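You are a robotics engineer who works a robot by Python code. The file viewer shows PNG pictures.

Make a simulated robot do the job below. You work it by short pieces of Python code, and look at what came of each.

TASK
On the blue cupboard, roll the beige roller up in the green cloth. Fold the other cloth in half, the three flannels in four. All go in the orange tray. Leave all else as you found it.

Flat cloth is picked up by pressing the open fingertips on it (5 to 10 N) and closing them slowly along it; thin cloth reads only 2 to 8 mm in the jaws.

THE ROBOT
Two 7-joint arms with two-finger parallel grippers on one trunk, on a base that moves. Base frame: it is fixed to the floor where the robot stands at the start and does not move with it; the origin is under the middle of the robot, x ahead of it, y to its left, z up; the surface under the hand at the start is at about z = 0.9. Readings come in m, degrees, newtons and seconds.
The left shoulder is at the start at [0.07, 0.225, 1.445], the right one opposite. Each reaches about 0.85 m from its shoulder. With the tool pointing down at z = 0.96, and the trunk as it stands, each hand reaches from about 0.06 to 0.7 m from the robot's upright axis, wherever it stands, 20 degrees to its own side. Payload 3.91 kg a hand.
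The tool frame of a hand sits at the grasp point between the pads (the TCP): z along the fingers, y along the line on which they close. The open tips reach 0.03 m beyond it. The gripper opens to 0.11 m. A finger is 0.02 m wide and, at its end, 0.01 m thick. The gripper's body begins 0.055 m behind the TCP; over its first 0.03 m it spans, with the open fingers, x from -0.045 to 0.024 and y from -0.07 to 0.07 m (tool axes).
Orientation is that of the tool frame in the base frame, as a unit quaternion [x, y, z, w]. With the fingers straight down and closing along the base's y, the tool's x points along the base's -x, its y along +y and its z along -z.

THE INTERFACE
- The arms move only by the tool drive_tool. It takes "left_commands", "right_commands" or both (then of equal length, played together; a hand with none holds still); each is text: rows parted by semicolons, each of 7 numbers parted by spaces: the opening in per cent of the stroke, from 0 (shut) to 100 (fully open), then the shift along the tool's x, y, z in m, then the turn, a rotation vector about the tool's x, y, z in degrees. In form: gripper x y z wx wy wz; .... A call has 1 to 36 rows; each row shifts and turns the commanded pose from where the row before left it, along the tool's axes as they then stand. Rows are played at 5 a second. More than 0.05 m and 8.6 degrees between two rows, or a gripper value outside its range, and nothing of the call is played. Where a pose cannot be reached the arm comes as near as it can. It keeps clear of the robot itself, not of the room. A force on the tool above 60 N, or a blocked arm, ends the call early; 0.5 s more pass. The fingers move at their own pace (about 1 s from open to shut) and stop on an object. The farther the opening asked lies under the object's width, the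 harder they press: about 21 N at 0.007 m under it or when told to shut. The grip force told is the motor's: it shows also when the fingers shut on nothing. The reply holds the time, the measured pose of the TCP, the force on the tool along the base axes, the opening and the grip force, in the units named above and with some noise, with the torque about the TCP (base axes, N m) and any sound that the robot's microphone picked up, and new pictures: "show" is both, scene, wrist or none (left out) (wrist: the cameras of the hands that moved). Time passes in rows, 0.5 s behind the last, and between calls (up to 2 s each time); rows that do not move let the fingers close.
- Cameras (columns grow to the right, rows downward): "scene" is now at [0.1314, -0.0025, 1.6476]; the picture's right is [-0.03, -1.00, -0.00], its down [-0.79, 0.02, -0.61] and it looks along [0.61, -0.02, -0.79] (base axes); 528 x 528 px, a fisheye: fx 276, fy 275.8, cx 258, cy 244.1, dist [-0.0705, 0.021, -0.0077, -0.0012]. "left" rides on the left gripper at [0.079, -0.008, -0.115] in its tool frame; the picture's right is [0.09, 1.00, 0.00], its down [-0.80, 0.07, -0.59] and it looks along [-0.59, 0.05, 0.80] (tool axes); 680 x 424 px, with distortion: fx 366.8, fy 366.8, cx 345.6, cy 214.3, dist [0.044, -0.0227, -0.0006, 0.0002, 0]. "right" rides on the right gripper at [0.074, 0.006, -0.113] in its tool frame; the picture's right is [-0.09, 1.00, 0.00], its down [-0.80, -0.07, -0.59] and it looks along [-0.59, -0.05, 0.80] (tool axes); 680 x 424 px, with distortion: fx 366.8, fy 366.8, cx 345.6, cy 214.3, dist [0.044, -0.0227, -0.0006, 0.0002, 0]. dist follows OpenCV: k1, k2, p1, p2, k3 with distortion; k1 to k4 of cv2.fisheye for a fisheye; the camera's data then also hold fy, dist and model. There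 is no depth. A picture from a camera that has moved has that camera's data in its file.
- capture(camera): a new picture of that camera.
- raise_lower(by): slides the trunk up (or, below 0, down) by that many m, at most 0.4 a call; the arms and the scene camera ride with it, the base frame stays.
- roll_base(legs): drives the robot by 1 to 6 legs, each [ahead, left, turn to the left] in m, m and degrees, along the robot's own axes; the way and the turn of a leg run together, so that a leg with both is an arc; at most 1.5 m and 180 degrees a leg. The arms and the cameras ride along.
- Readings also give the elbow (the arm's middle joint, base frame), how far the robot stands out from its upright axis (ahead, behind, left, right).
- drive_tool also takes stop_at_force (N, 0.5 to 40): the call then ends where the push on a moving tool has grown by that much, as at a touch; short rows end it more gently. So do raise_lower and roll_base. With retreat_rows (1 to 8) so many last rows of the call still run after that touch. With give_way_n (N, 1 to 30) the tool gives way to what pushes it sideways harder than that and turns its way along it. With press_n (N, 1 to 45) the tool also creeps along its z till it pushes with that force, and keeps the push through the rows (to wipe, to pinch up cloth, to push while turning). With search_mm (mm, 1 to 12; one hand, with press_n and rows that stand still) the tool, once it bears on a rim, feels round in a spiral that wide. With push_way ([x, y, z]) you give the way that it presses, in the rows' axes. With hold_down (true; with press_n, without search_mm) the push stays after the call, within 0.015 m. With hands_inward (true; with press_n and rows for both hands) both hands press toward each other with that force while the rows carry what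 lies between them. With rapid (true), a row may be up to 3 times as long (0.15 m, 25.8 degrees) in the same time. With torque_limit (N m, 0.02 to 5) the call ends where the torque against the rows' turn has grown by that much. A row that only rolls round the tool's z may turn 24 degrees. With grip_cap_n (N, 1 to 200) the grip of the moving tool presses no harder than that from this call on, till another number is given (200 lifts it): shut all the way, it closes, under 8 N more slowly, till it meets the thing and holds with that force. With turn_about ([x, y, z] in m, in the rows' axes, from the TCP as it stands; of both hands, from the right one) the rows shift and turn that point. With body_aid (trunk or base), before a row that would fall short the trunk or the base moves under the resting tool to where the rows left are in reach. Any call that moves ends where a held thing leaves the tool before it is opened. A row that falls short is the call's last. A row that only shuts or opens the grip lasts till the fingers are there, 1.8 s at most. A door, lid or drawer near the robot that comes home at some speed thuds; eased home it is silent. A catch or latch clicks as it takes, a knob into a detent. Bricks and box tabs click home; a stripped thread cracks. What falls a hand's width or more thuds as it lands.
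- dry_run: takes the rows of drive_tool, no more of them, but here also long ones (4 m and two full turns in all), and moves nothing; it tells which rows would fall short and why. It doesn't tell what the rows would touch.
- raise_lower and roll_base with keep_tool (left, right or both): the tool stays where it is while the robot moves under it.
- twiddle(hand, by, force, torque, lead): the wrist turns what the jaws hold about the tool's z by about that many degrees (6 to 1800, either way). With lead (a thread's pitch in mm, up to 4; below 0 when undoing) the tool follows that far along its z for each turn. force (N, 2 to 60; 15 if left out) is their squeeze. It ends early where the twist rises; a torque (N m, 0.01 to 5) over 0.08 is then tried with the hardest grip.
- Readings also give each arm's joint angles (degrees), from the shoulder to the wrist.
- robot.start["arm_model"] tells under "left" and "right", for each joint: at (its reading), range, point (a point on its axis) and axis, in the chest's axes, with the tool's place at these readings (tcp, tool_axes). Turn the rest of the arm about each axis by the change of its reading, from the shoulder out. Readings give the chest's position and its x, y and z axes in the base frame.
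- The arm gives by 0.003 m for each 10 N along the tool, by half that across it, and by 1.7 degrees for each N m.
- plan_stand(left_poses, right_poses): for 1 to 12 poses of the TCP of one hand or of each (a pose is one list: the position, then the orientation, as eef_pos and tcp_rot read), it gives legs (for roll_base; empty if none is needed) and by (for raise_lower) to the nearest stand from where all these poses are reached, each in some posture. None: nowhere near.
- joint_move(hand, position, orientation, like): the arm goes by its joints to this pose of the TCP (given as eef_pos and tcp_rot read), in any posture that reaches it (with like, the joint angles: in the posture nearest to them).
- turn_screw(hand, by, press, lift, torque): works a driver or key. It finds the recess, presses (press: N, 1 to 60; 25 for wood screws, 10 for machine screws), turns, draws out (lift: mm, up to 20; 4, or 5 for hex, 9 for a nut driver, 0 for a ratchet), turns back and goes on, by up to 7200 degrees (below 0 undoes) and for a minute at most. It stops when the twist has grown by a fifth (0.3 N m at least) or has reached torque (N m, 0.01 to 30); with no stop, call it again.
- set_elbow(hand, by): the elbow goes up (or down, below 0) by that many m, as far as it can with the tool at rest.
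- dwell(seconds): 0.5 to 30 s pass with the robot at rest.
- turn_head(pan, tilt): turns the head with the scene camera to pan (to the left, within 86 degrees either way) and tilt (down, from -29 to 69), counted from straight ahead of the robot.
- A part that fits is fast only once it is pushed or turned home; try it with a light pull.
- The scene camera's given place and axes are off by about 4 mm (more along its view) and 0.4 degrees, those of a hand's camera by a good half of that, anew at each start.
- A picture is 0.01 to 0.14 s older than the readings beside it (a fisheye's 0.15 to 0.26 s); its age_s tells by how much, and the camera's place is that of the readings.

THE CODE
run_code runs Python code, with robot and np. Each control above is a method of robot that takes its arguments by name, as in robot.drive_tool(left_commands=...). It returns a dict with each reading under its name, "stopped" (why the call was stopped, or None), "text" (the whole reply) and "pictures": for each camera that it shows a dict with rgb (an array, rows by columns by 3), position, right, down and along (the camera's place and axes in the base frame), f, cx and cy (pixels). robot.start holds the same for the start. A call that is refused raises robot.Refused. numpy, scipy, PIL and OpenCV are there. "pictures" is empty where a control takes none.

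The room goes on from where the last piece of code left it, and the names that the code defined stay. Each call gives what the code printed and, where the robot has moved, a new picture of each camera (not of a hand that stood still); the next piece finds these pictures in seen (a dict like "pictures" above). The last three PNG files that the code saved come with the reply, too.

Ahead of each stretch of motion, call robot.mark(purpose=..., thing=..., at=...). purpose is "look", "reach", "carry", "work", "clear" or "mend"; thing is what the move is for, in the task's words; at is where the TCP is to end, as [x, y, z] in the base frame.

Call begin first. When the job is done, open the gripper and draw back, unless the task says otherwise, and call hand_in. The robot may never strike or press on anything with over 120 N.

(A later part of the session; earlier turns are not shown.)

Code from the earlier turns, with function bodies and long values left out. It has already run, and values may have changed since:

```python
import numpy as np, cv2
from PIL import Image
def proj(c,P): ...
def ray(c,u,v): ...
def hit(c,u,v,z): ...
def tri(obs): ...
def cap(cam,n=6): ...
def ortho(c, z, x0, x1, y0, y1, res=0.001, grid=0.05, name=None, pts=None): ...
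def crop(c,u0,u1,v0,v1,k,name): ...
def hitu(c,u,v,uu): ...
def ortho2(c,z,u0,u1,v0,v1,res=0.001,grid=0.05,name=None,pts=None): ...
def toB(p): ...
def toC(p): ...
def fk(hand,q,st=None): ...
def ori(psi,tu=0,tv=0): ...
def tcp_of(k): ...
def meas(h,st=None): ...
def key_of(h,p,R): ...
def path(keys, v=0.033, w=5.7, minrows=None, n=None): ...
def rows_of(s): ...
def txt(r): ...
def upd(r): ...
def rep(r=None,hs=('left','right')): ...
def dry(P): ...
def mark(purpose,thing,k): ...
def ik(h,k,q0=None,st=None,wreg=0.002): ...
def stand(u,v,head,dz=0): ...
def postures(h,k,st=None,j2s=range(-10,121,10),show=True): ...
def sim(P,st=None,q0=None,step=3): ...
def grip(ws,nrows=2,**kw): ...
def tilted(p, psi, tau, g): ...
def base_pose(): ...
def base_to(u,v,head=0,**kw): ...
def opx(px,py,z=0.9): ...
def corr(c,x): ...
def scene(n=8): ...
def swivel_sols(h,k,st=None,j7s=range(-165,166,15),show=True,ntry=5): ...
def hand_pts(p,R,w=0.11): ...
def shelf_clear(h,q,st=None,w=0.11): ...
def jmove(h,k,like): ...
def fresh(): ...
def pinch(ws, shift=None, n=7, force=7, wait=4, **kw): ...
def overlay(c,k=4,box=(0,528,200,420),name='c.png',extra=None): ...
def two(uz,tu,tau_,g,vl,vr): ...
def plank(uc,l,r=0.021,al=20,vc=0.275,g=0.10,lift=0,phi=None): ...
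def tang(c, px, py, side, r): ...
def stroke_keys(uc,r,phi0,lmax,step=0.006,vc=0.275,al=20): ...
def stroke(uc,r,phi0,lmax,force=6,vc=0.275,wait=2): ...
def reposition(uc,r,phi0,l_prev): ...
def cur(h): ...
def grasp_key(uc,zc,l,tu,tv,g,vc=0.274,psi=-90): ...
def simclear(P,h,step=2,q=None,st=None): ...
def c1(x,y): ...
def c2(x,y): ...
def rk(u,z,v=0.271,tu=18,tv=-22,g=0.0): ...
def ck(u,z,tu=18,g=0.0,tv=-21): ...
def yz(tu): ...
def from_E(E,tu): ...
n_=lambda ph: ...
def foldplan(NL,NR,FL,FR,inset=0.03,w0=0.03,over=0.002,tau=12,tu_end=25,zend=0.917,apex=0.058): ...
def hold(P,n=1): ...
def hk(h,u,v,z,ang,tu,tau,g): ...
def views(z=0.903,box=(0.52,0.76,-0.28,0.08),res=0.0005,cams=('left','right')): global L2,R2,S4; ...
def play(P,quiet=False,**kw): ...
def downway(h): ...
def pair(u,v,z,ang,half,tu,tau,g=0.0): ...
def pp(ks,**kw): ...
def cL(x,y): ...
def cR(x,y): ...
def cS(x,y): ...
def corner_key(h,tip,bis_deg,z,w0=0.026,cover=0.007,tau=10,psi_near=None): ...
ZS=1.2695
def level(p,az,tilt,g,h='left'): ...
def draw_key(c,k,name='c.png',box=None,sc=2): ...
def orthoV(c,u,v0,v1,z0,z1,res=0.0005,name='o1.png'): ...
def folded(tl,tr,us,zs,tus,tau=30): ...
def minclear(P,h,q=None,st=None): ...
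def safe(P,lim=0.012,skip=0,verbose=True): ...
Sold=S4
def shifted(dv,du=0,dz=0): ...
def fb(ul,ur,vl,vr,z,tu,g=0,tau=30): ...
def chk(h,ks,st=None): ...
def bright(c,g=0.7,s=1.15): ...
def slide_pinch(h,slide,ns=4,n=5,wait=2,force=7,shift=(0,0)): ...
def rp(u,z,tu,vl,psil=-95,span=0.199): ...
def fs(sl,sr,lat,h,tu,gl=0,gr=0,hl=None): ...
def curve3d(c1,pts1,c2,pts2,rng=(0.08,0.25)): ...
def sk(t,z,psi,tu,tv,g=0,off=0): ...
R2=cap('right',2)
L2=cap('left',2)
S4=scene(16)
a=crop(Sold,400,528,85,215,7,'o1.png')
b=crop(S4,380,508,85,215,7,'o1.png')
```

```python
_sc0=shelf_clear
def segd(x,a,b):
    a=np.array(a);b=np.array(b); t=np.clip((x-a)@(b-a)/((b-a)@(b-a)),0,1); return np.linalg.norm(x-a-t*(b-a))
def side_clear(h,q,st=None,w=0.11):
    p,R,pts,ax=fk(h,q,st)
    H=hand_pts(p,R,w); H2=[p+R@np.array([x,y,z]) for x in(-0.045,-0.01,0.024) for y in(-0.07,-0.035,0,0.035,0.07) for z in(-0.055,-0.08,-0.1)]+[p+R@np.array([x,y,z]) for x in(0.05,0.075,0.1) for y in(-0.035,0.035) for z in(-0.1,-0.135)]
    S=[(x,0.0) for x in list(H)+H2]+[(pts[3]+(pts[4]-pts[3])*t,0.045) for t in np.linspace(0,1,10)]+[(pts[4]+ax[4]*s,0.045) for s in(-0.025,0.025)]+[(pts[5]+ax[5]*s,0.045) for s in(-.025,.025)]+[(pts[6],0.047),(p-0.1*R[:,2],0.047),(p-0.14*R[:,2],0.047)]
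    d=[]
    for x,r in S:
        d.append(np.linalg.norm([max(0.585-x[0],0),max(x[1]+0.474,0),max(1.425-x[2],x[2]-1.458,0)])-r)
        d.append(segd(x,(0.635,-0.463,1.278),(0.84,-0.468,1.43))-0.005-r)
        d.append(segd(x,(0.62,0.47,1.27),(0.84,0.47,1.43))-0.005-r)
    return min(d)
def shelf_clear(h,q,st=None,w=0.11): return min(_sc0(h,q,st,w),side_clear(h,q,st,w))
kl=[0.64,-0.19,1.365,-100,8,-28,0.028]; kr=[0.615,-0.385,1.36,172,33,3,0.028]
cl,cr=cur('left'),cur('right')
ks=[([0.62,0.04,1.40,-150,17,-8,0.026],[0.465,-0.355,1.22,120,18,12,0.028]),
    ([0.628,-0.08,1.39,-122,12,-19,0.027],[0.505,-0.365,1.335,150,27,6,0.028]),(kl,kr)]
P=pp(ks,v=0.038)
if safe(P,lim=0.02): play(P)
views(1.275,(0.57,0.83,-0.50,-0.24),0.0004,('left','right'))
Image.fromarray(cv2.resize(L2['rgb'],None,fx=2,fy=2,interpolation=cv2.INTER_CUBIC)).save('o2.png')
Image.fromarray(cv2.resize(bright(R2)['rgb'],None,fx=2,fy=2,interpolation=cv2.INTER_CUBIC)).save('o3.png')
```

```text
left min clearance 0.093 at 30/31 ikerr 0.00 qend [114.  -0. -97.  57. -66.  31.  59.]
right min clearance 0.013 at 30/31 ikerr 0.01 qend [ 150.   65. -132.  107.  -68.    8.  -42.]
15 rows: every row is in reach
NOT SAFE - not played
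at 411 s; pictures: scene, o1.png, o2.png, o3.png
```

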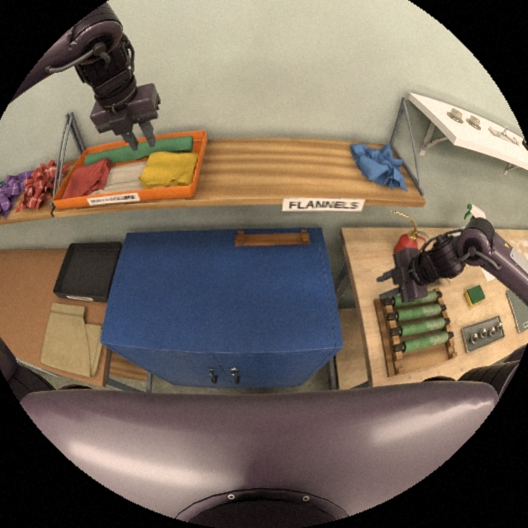

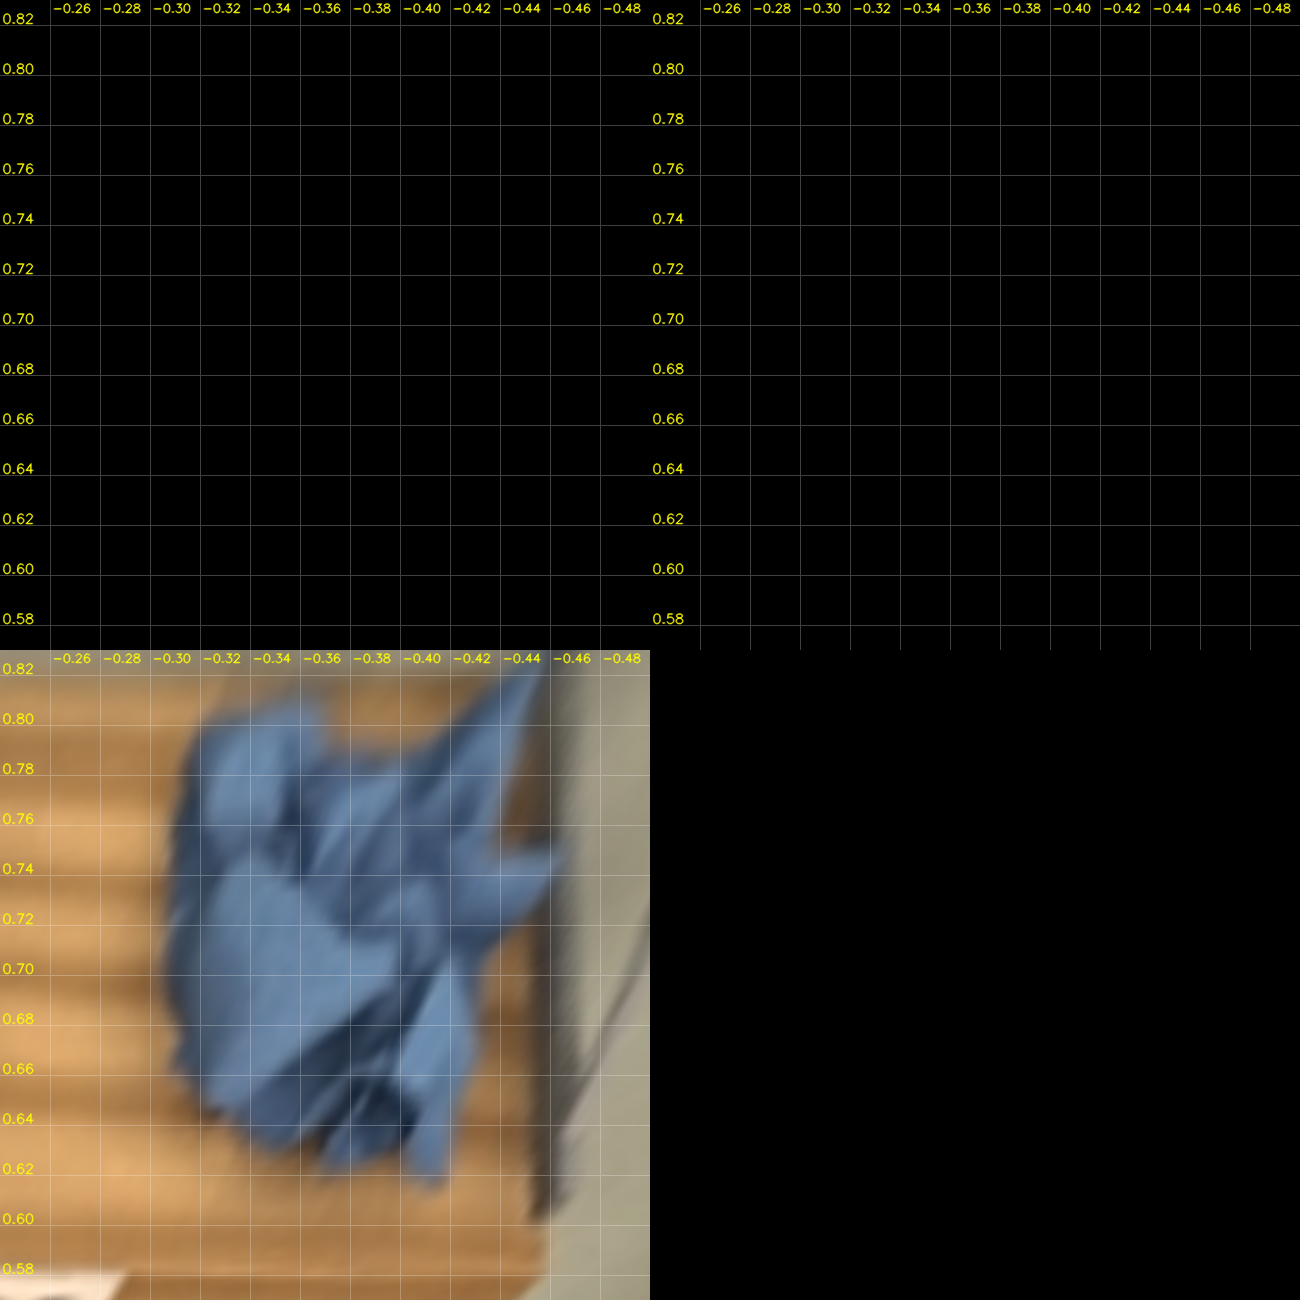

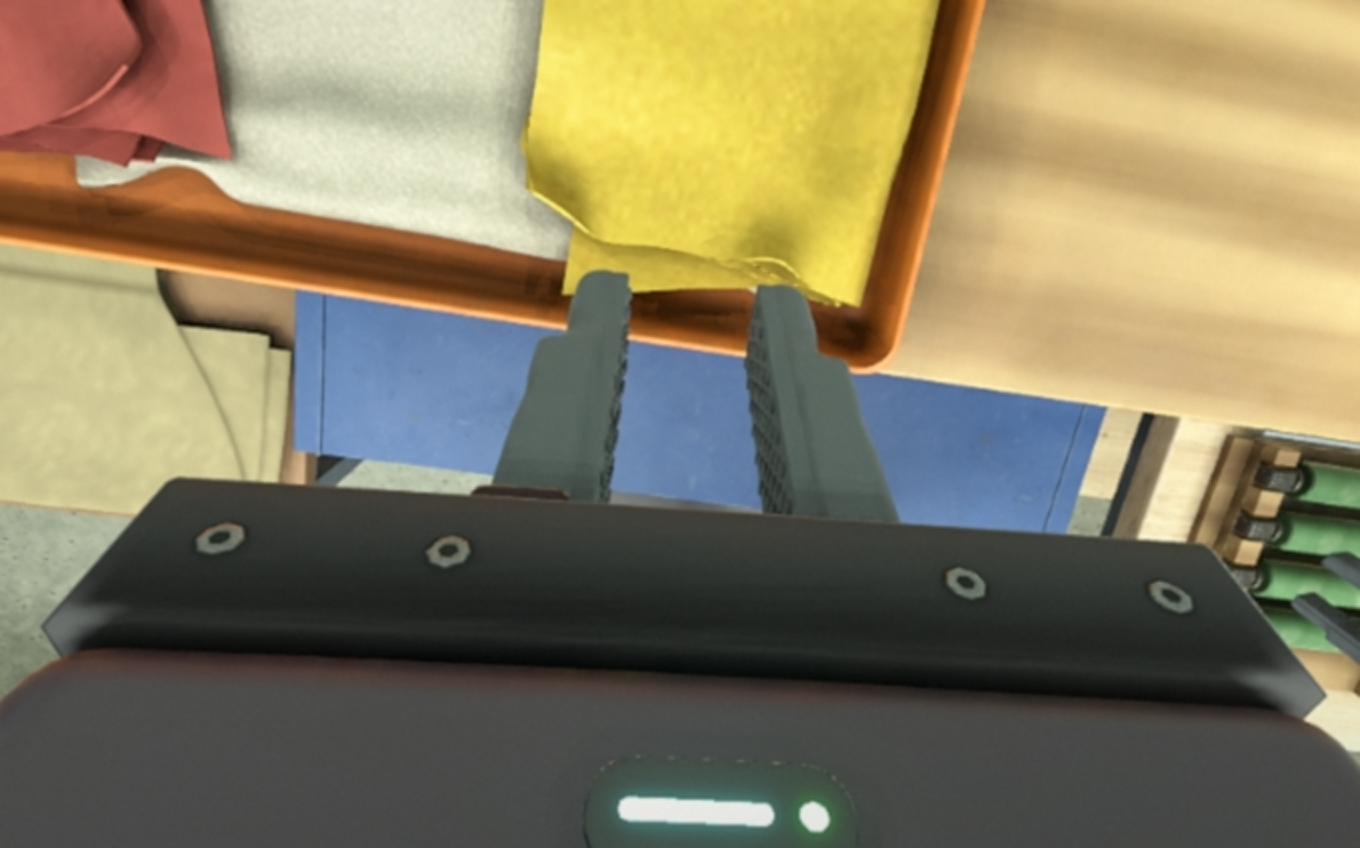

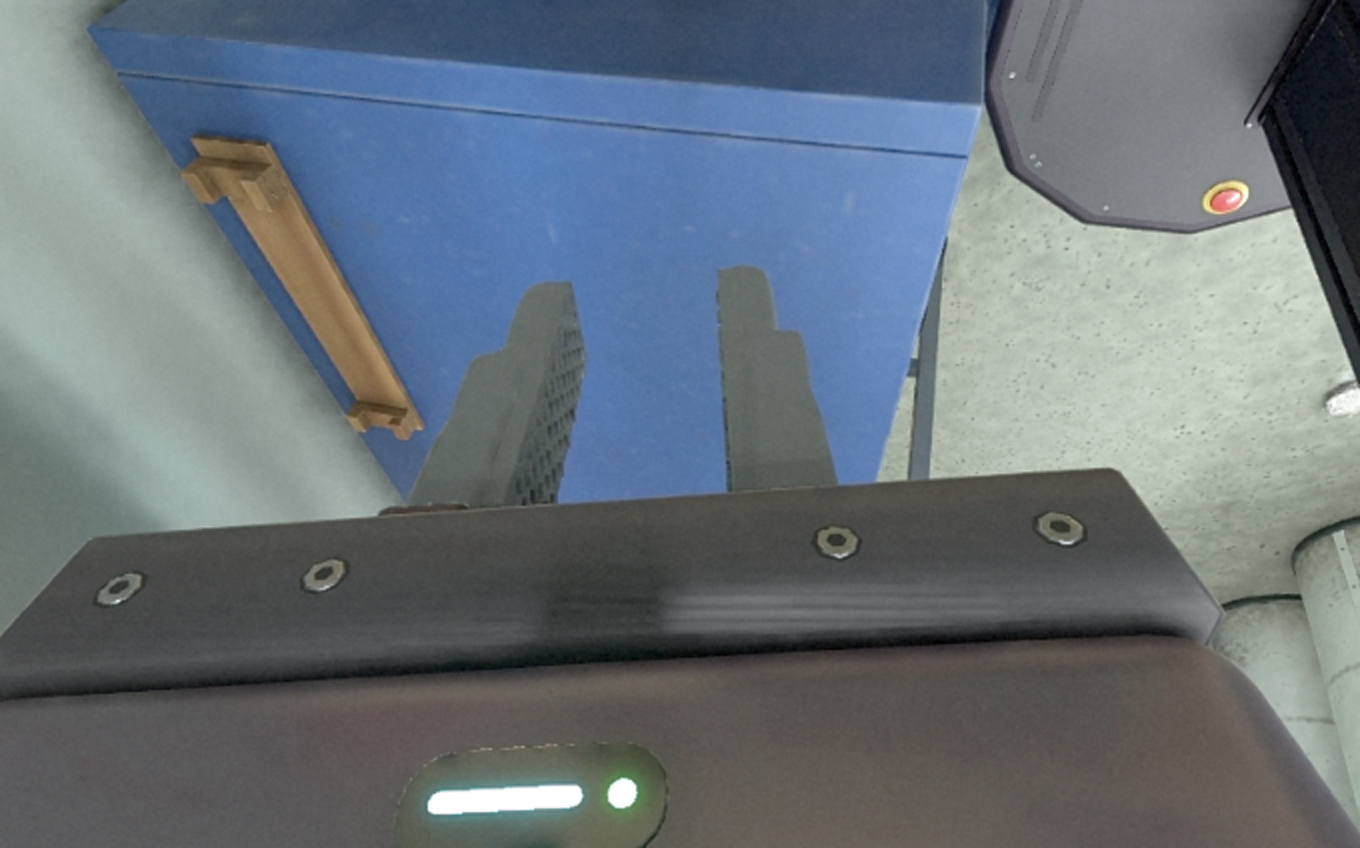

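```python
kl=[0.64,-0.17,1.365,-100,8,-28,0.028]; kr=[0.612,-0.362,1.35,178,35,-2,0.028]
ks=[([0.62,0.04,1.40,-150,17,-8,0.026],[0.465,-0.35,1.22,122,18,10,0.028]),
    ([0.628,-0.07,1.39,-122,12,-19,0.027],[0.505,-0.352,1.33,155,28,3,0.028]),(kl,kr)]
P=pp(ks,v=0.038)
if safe(P,lim=0.025):
    play(P)
    views(1.275,(0.57,0.83,-0.50,-0.24),0.0004,('left','right'))
    Image.fromarray(cv2.resize(L2['rgb'],None,fx=2,fy=2,interpolation=cv2.INTER_CUBIC)).save('o2.png')
    Image.fromarray(cv2.resize(bright(R2)['rgb'],None,fx=2,fy=2,interpolation=cv2.INTER_CUBIC)).save('o3.png')
```

```text
left min clearance 0.093 at 32/33 ikerr 0.00 qend [115.   4. -97.  61. -66.  30.  59.]
right min clearance 0.045 at 32/33 ikerr 0.00 qend [ 144.   63. -126.  112.  -71.   -1.  -42.]
16 rows: every row is in reach
left tip [   0.6395   -0.1669    1.3671 -100.1451    7.9982  -28.1343] w 0.0275 gf 0.0 F [-0.5 -1.7 -0.2] q [115.4, 5.4, -96.3, 63.8, -66.0, 29.9, 60.1] elb [0.397 0.188 1.573]
right tip [  0.612   -0.3582   1.3521 177.9728  34.9901  -2.19  ] w 0.0282 gf 0.1 F [ 2.7 -0.2 -7.1] q [146.5, 62.6, -127.6, 113.9, -70.9, 0.0, -40.2] elb [ 0.22  -0.53   1.566]
t 415.6 stopped: None
  > left joints allow a turn about the tool's z of: [280.0, -120.0]
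  > right joints allow a turn about the tool's z of: [210.0, -130.0]
  > stops so far: 2, the hardest at 84 N
at 416 s; pictures: scene, right, left, o1.png, o2.png, o3.png
```

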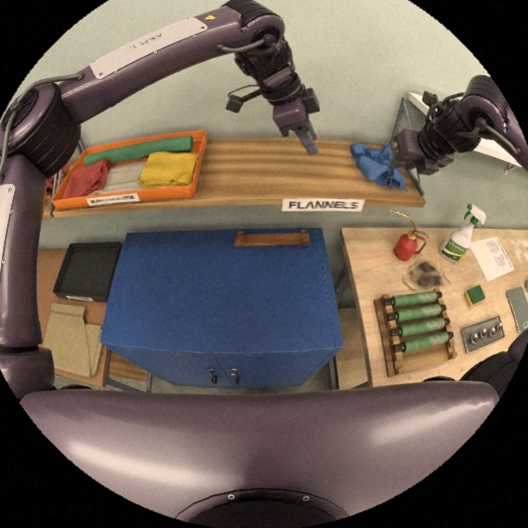

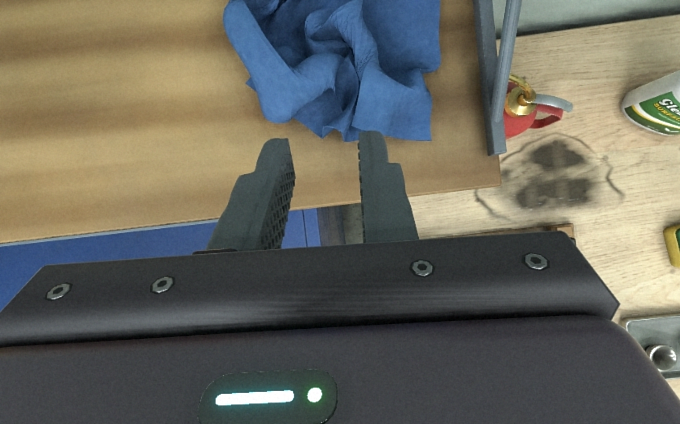

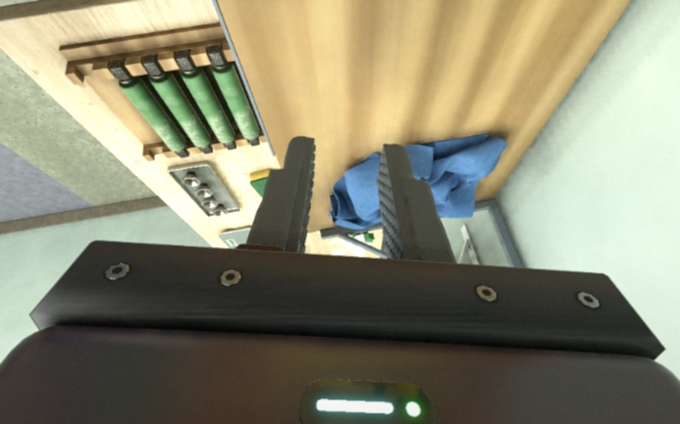

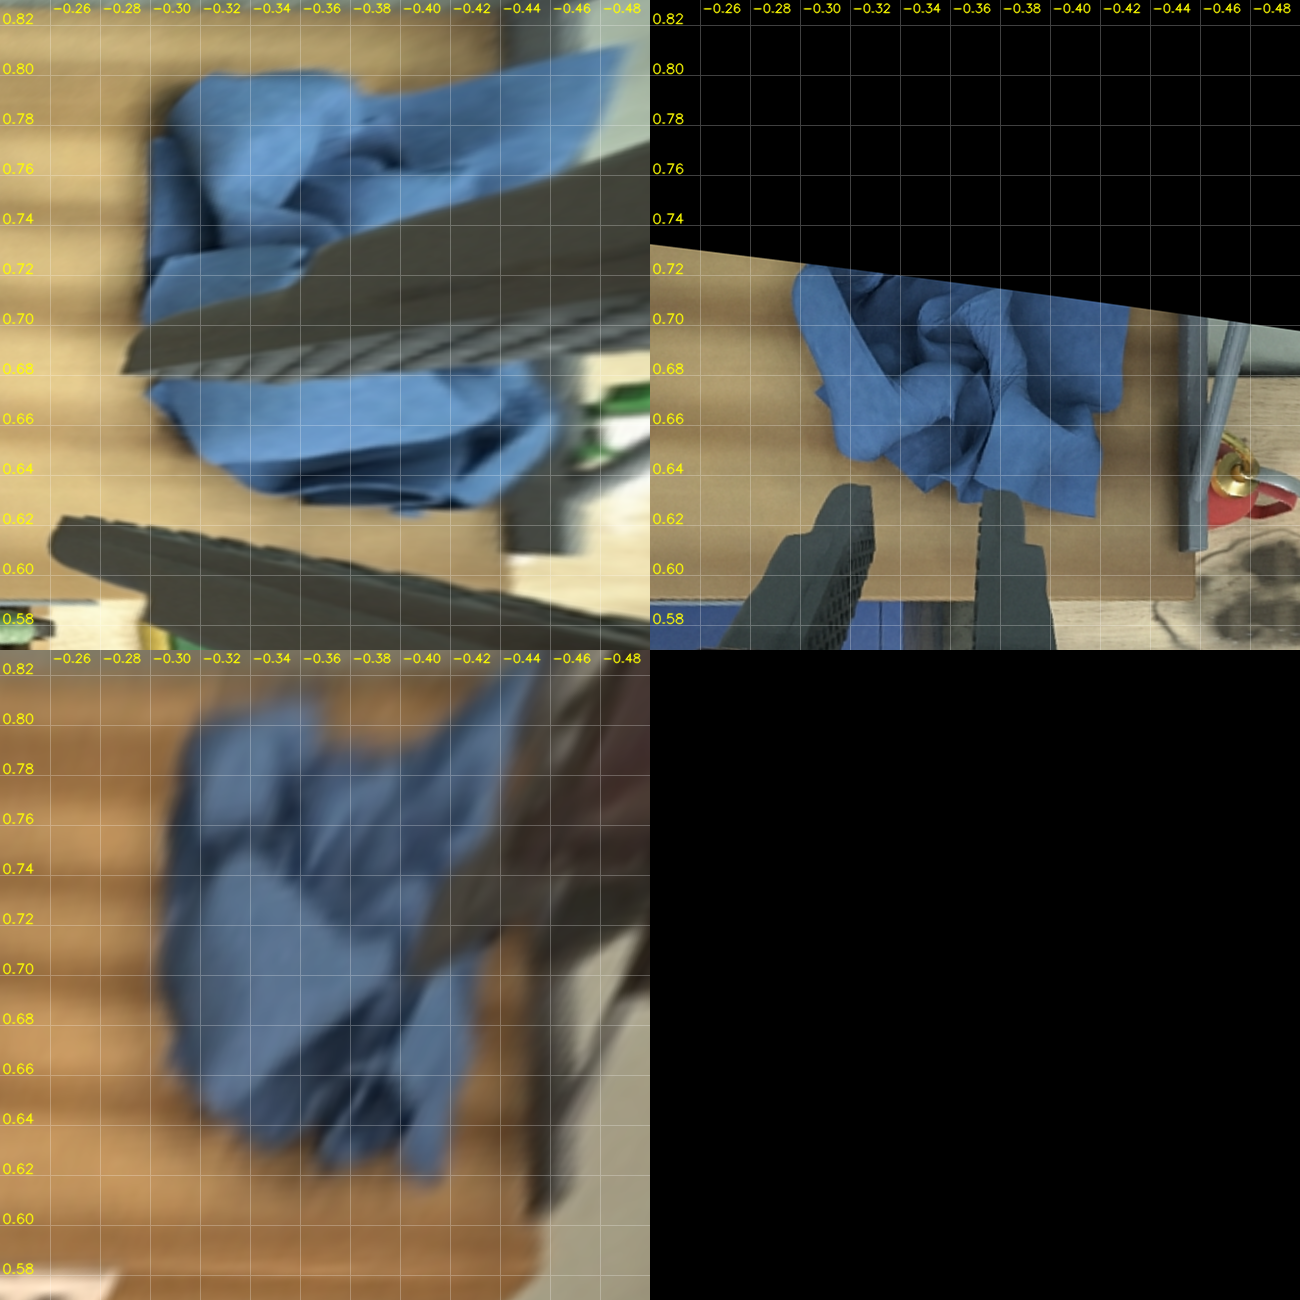

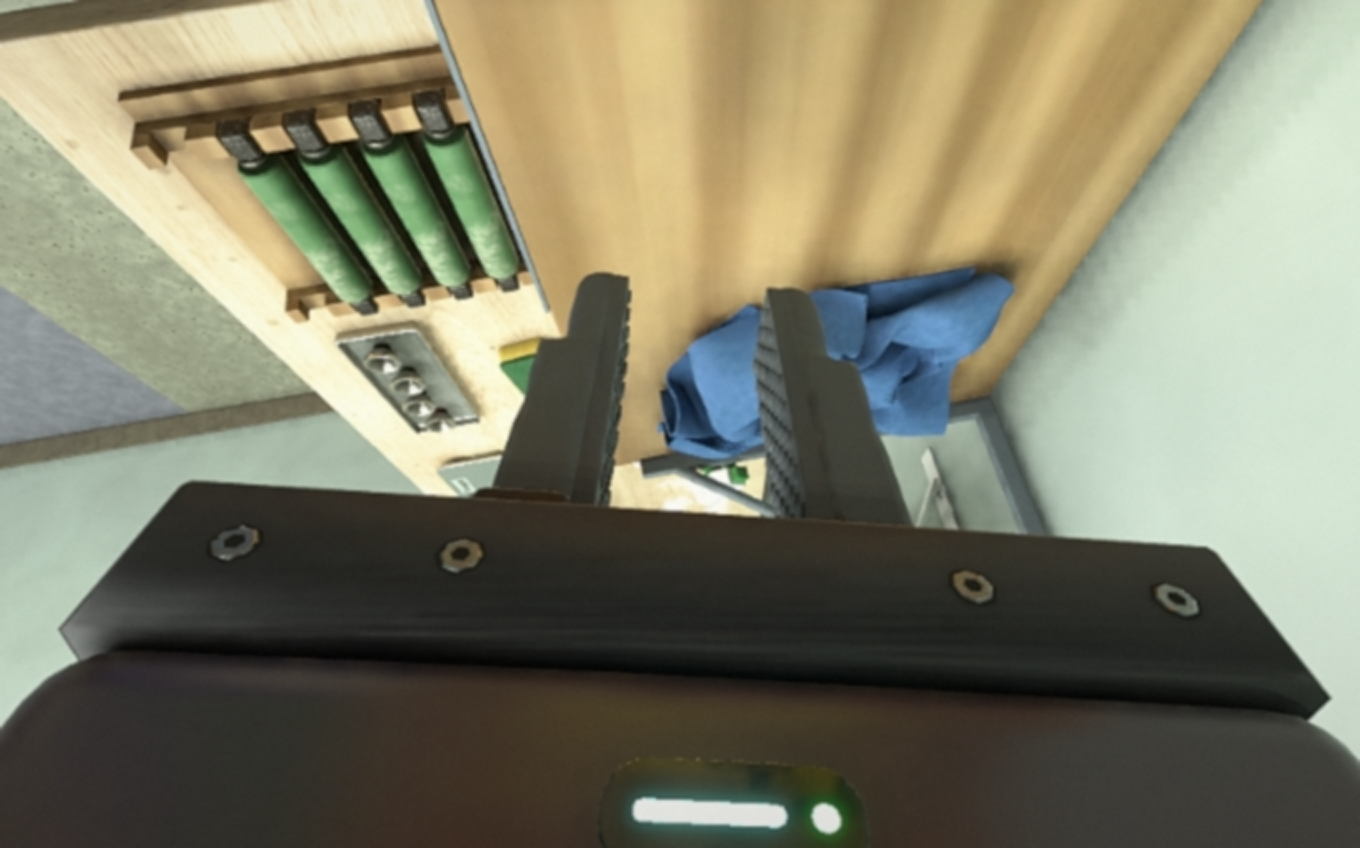

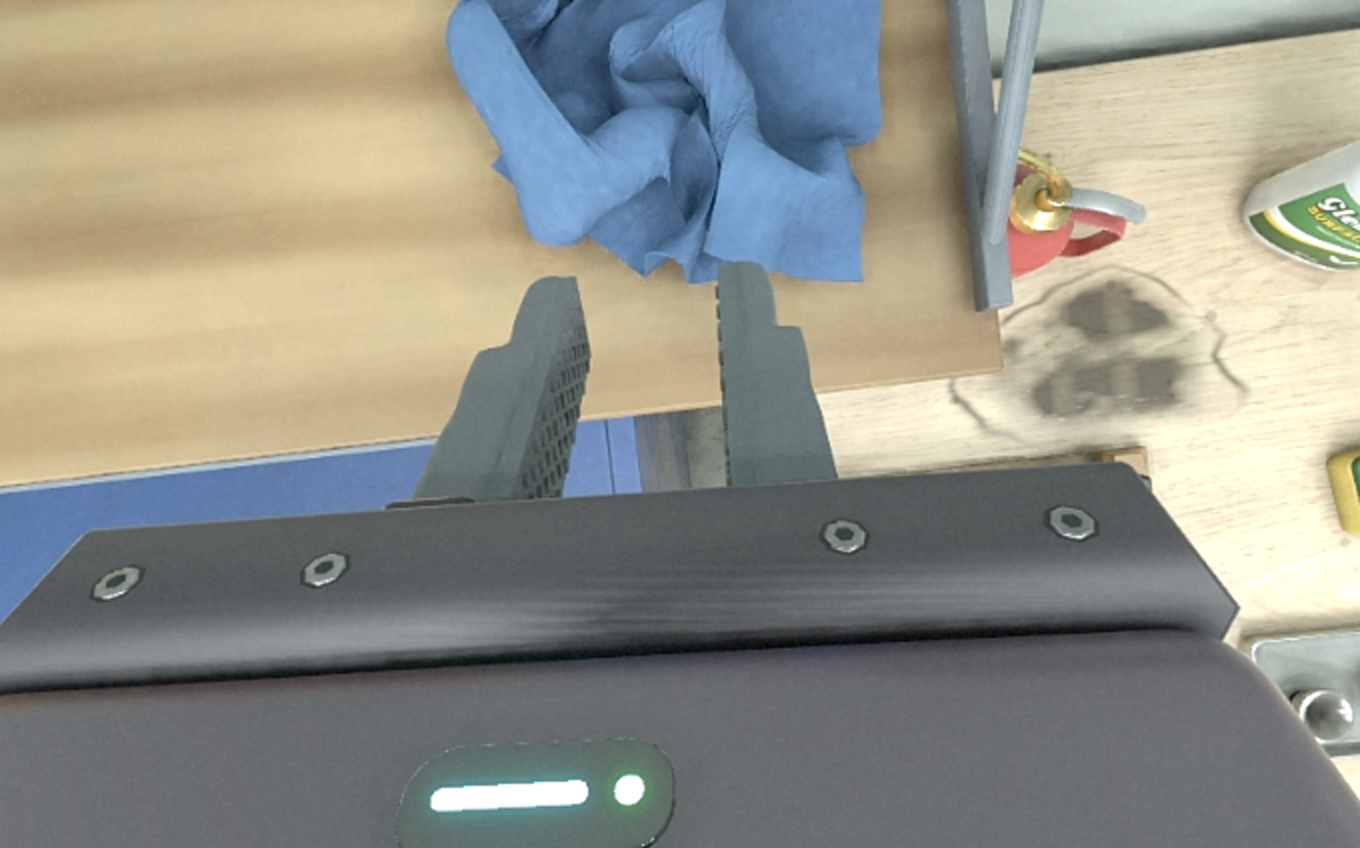

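```python
R2=cap('right',8); crop(bright(R2),320,470,50,170,8,'o1.png')
print(toC(hit(R2,431,140.5,1.271)),toC(hit(R2,431,100,1.273)),toC(hit(R2,385,137,1.275)))
for psi,tu in [(180,22),(180,28),(170,25),(160,25),(190,25)]:
    k=[0.640,-0.399,1.281,psi,tu*np.cos(np.radians(psi-180)),tu*np.sin(np.radians(psi-180)),0.026]
    q,e=ik('right',k); print(psi,tu,q.round(0),round(e,2),'side',round(side_clear('right',q,None,0.026),3),'shelf',round(_sc0('right',q,None,0.026),3))
```

```text
[ 0.6237 -0.4187  1.271 ] [ 0.6485 -0.4209  1.273 ] [ 0.6288 -0.3896  1.275 ]
180 22 [ 135.   56. -132.   95.  -66.   11.  -53.] 0.0 side 0.015 shelf 0.014
180 28 [ 137.   61. -133.  101.  -63.    4.  -52.] 0.0 side 0.019 shelf 0.013
170 25 [ 135.   56. -131.   98.  -67.    4.  -41.] 0.0 side 0.02 shelf 0.014
160 25 [ 134.   52. -130.   98.  -70.    2.  -29.] 0.0 side 0.026 shelf 0.014
190 25 [ 137.   60. -133.   97.  -62.   11.  -64.] 0.0 side 0.016 shelf 0.014
at 416 s; pictures: o1.png
```

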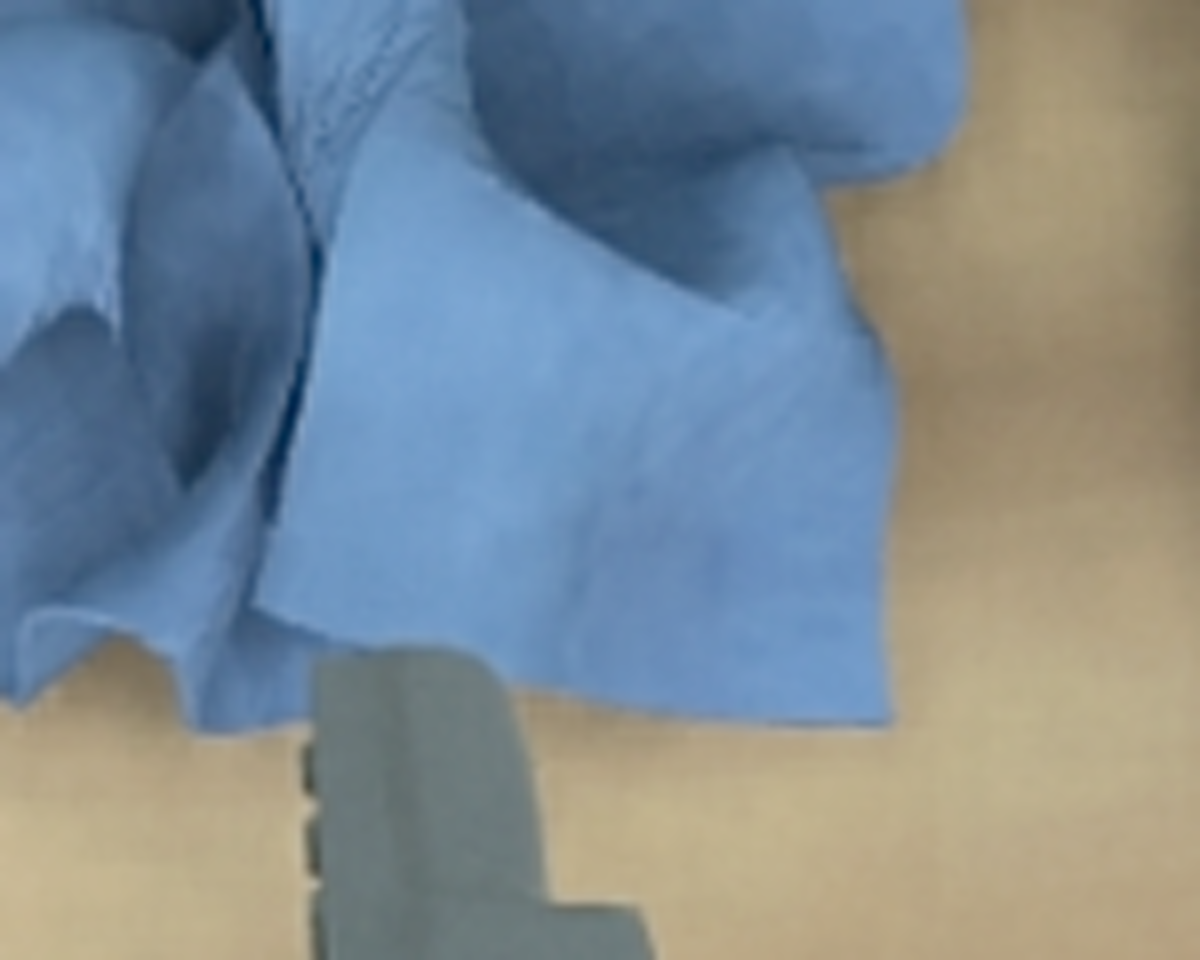

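```python
kB=tilted([0.644,-0.404,ZS+0.011],160,-25,0.026); print(np.round(kB,3))
k1=[0.627,-0.392,1.312,165,28,-9,0.026]
P=path({'right':[k1,kB]},v=[0.022,0.014])
q=None; sc=[]
for k in P['right']:
    q,e=ik('right',k,q); sc.append(side_clear('right',q,None,0.026))
print(np.round(sc,3))
if min(sc)>0.02 and safe(P,lim=0.008):
    mark('reach','blue flannel',kB); play(P)
    R2=cap('right',4); crop(bright(R2),200,460,20,230,4,'o1.png')
```

```text
[  0.644  -0.404   1.28  160.     23.492  -8.551   0.026]
[0.049 0.041 0.033 0.028 0.025 0.021 0.023]
right min clearance 0.013 at 12/13 ikerr 0.00 qend [ 134.   52. -131.   96.  -69.    3.  -30.]
6 rows: every row is in reach
right tip [  0.644   -0.4036   1.28   160.3233  23.6032  -8.5053] w 0.0264 gf 0.0 F [ 0.5 -3.6 -8.2] q [133.6, 53.6, -129.8, 97.9, -70.5, 1.9, -30.4] elb [ 0.272 -0.503  1.568]
t 417.2 stopped: None
  > right joints allow a turn about the tool's z of: [200.0, -140.0]
  > stops so far: 2, the hardest at 84 N
at 417 s; pictures: scene, right, o1.png
```

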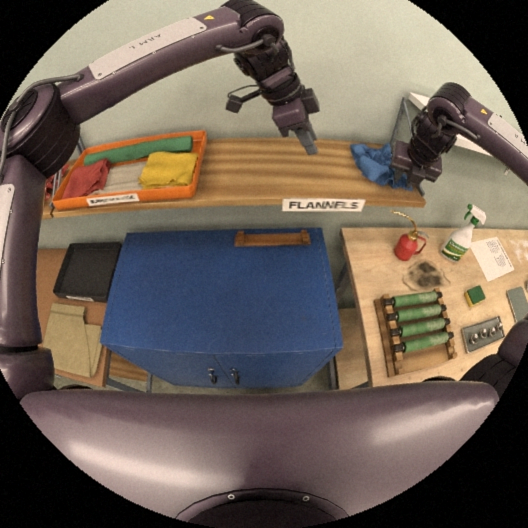

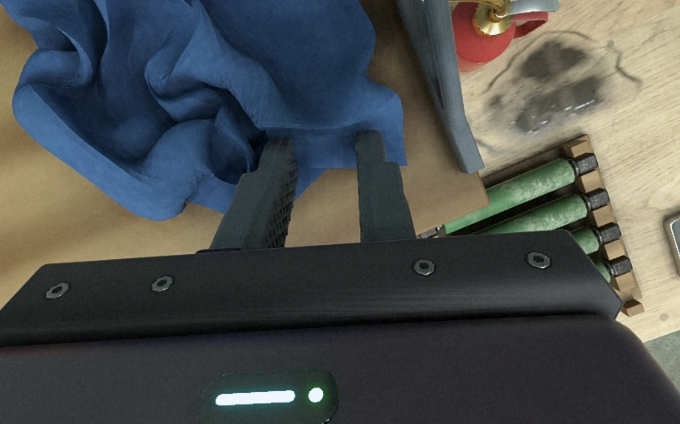

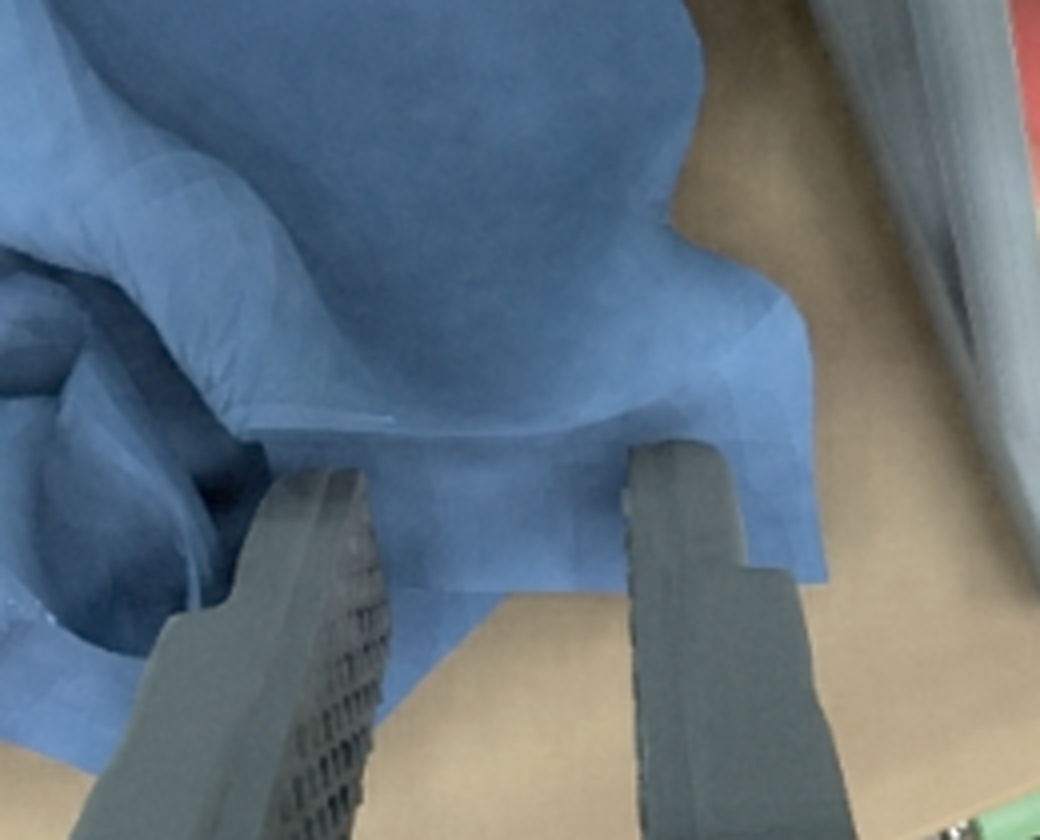

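```python
def side_detail(h,k):
    q,e=ik(h,k); p,R,pts,ax=fk(h,q)
    names={'body':[p+R@np.array([x,y,z]) for x in(-0.045,-0.01,0.024) for y in(-0.07,0,0.07) for z in(-0.055,-0.1)],'cam':[p+R@np.array([x,y,z]) for x in(0.05,0.075,0.1) for y in(-0.035,0.035) for z in(-0.1,-0.135)],'fing':[p+R@np.array([x,y,z]) for x in(-.01,.01) for y in(-0.03,0.03) for z in(0.03,0,-0.03)]}
    o={}
    for n,L in names.items():
        o[n]=(round(min(np.linalg.norm([max(0.585-x[0],0),max(x[1]+0.474,0),max(1.425-x[2],x[2]-1.458,0)]) for x in L),3),round(min(segd(x,(0.635,-0.463,1.278),(0.84,-0.468,1.43))-0.005 for x in L),3))
    x=p-0.14*R[:,2]; o['wrist']=round(np.linalg.norm([max(0.585-x[0],0),max(x[1]+0.474,0),max(1.425-x[2],x[2]-1.458,0)])-0.047,3)
    print(np.round(k,3),o,round(side_clear(h,q,None,0.026),3))
for psi,tau,z in [(160,-25,1.28),(160,-25,1.275),(160,-30,1.275),(152,-30,1.275),(152,-34,1.275)]:
    side_detail('right',tilted([0.641,-0.414,z],psi,tau,0.026))
```

```text
[  0.641  -0.414   1.28  160.     23.492  -8.551   0.026] {'body': (np.float64(0.018), np.float64(0.086)), 'cam': (np.float64(0.015), np.float64(0.109)), 'fing': (np.float64(0.094), np.float64(0.013)), 'wrist': np.float64(0.038)} 0.015
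[  0.641  -0.414   1.275 160.     23.492  -8.551   0.026] {'body': (np.float64(0.023), np.float64(0.082)), 'cam': (np.float64(0.015), np.float64(0.105)), 'fing': (np.float64(0.099), np.float64(0.013)), 'wrist': np.float64(0.038)} 0.015
[  0.641  -0.414   1.275 160.     28.191 -10.261   0.026] {'body': (np.float64(0.029), np.float64(0.085)), 'cam': (np.float64(0.02), np.float64(0.115)), 'fing': (np.float64(0.101), np.float64(0.013)), 'wrist': np.float64(0.045)} 0.02
[  0.641  -0.414   1.275 152.     26.488 -14.084   0.026] {'body': (np.float64(0.035), np.float64(0.089)), 'cam': (np.float64(0.019), np.float64(0.118)), 'fing': (np.float64(0.103), np.float64(0.014)), 'wrist': np.float64(0.055)} 0.019
[  0.641  -0.414   1.275 152.     30.02  -15.962   0.026] {'body': (np.float64(0.044), np.float64(0.091)), 'cam': (np.float64(0.024), np.float64(0.126)), 'fing': (np.float64(0.105), np.float64(0.014)), 'wrist': np.float64(0.062)} 0.02
at 417 s; pictures: none, as the robot has not moved
```

```python
k1=tilted([0.643,-0.408,1.284],160,-28,0.026); kB=tilted([0.6415,-0.4135,1.280],160,-29,0.026)
mark('work','blue flannel',kB)
play(path({'right':[k1,kB]},v=0.01),quiet=True)
R2=cap('right',3); crop(bright(R2),200,460,20,230,4,'o1.png')
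r=pinch(['right'],shift={'right':[0,0.001]},n=5,wait=2,force=7,push_way=downway('right'))
R2=cap('right',3); crop(bright(R2),200,460,20,230,4,'o2.png');
```

```text
right tip [  0.6427  -0.4088   1.2757 159.9648  28.1024  -9.4714] w 0.0 gf 16.6 F [2.1 3.1 7.6] q [132.1, 58.4, -127.9, 101.8, -69.0, -5.0, -30.6] elb [ 0.261 -0.518  1.551]
t 421.0 stopped: None
  > right joints allow a turn about the tool's z of: [210.0, -140.0]
  > stops so far: 2, the hardest at 84 N
at 421 s; pictures: scene, right, o1.png, o2.png
```

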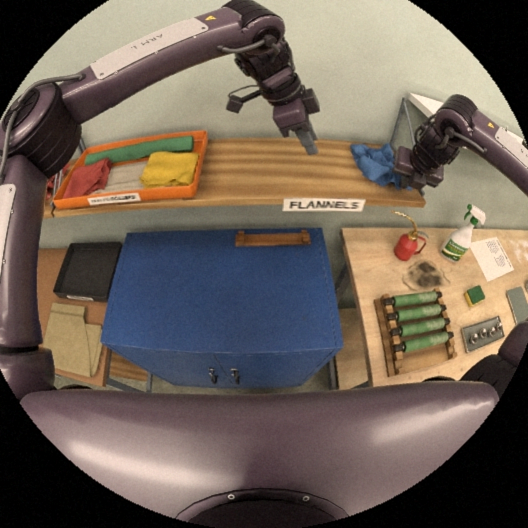

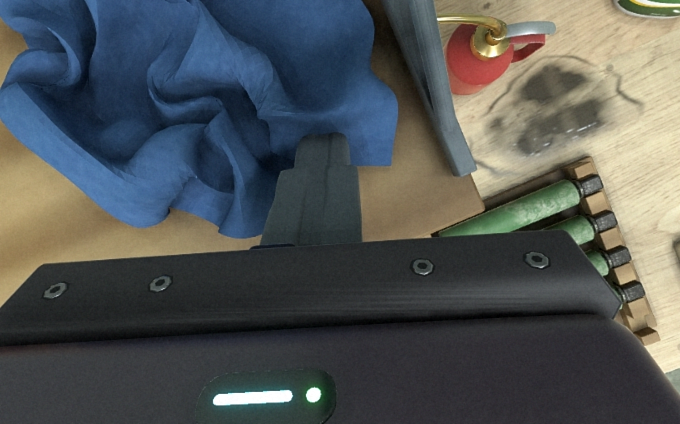

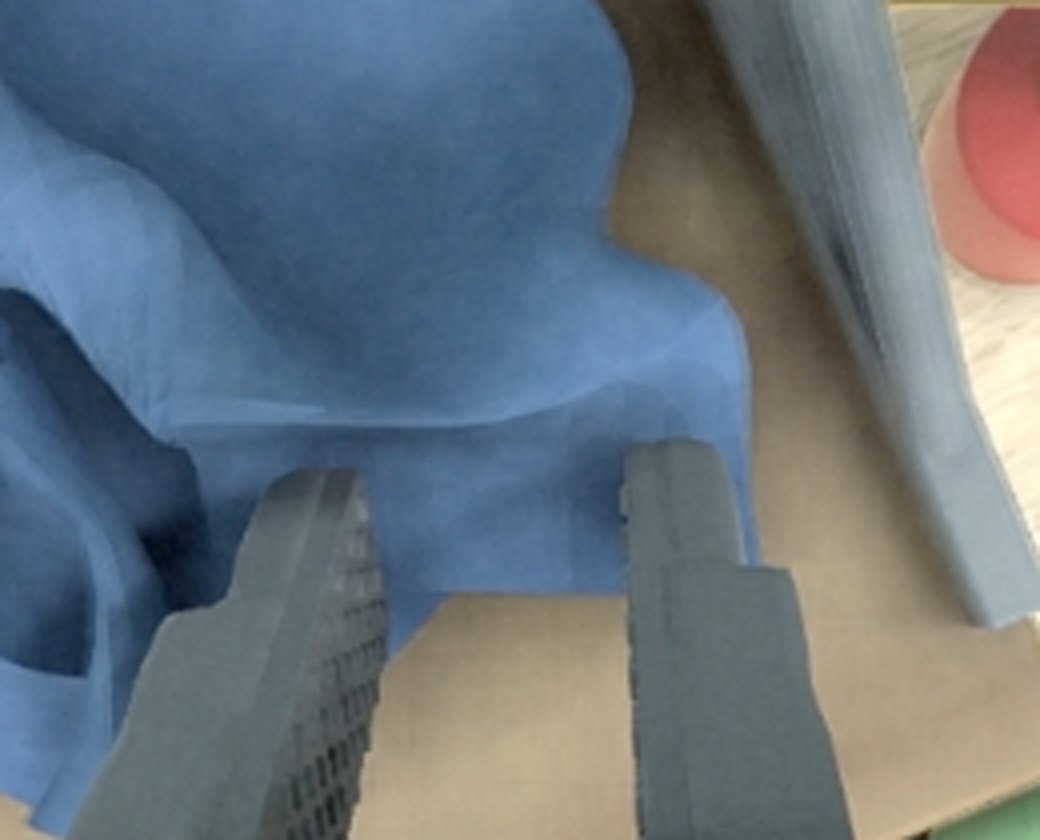

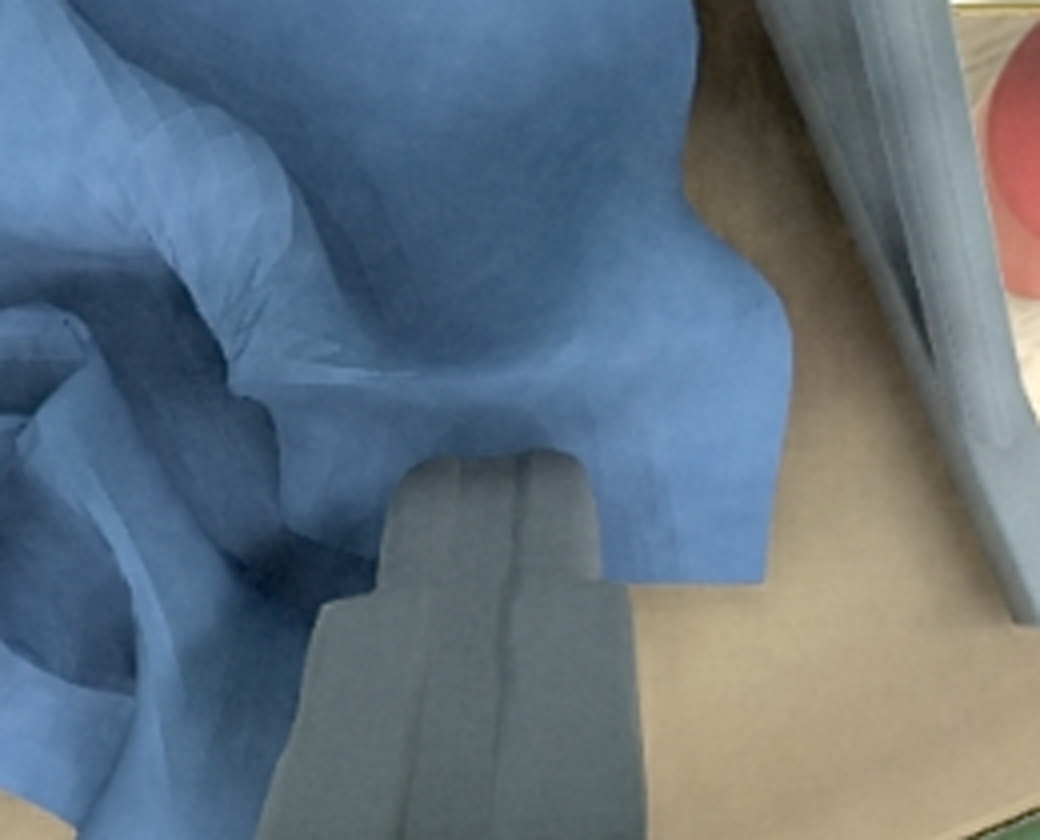

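```python
k1=tilted([0.645,-0.411,1.287],160,-27,0.027); kB=tilted([0.651,-0.4155,1.280],160,-27,0.027)
P=path({'right':[k1,kB]},v=0.01,minrows=[3,1.5])
side_detail('right',k1); side_detail('right',kB)
mark('mend','blue flannel',kB)
play(P,quiet=True)
R2=cap('right',3); crop(bright(R2),200,460,20,230,4,'o1.png');
```

```text
[  0.645  -0.411   1.287 160.     25.372  -9.235   0.027] {'body': (np.float64(0.015), np.float64(0.09)), 'cam': (np.float64(0.02), np.float64(0.117)), 'fing': (np.float64(0.09), np.float64(0.017)), 'wrist': np.float64(0.043)} 0.015
[  0.651  -0.416   1.28  160.     25.372  -9.235   0.027] {'body': (np.float64(0.019), np.float64(0.081)), 'cam': (np.float64(0.015), np.float64(0.107)), 'fing': (np.float64(0.094), np.float64(0.012)), 'wrist': np.float64(0.038)} 0.015
at 422 s; pictures: scene, right, o1.png
```

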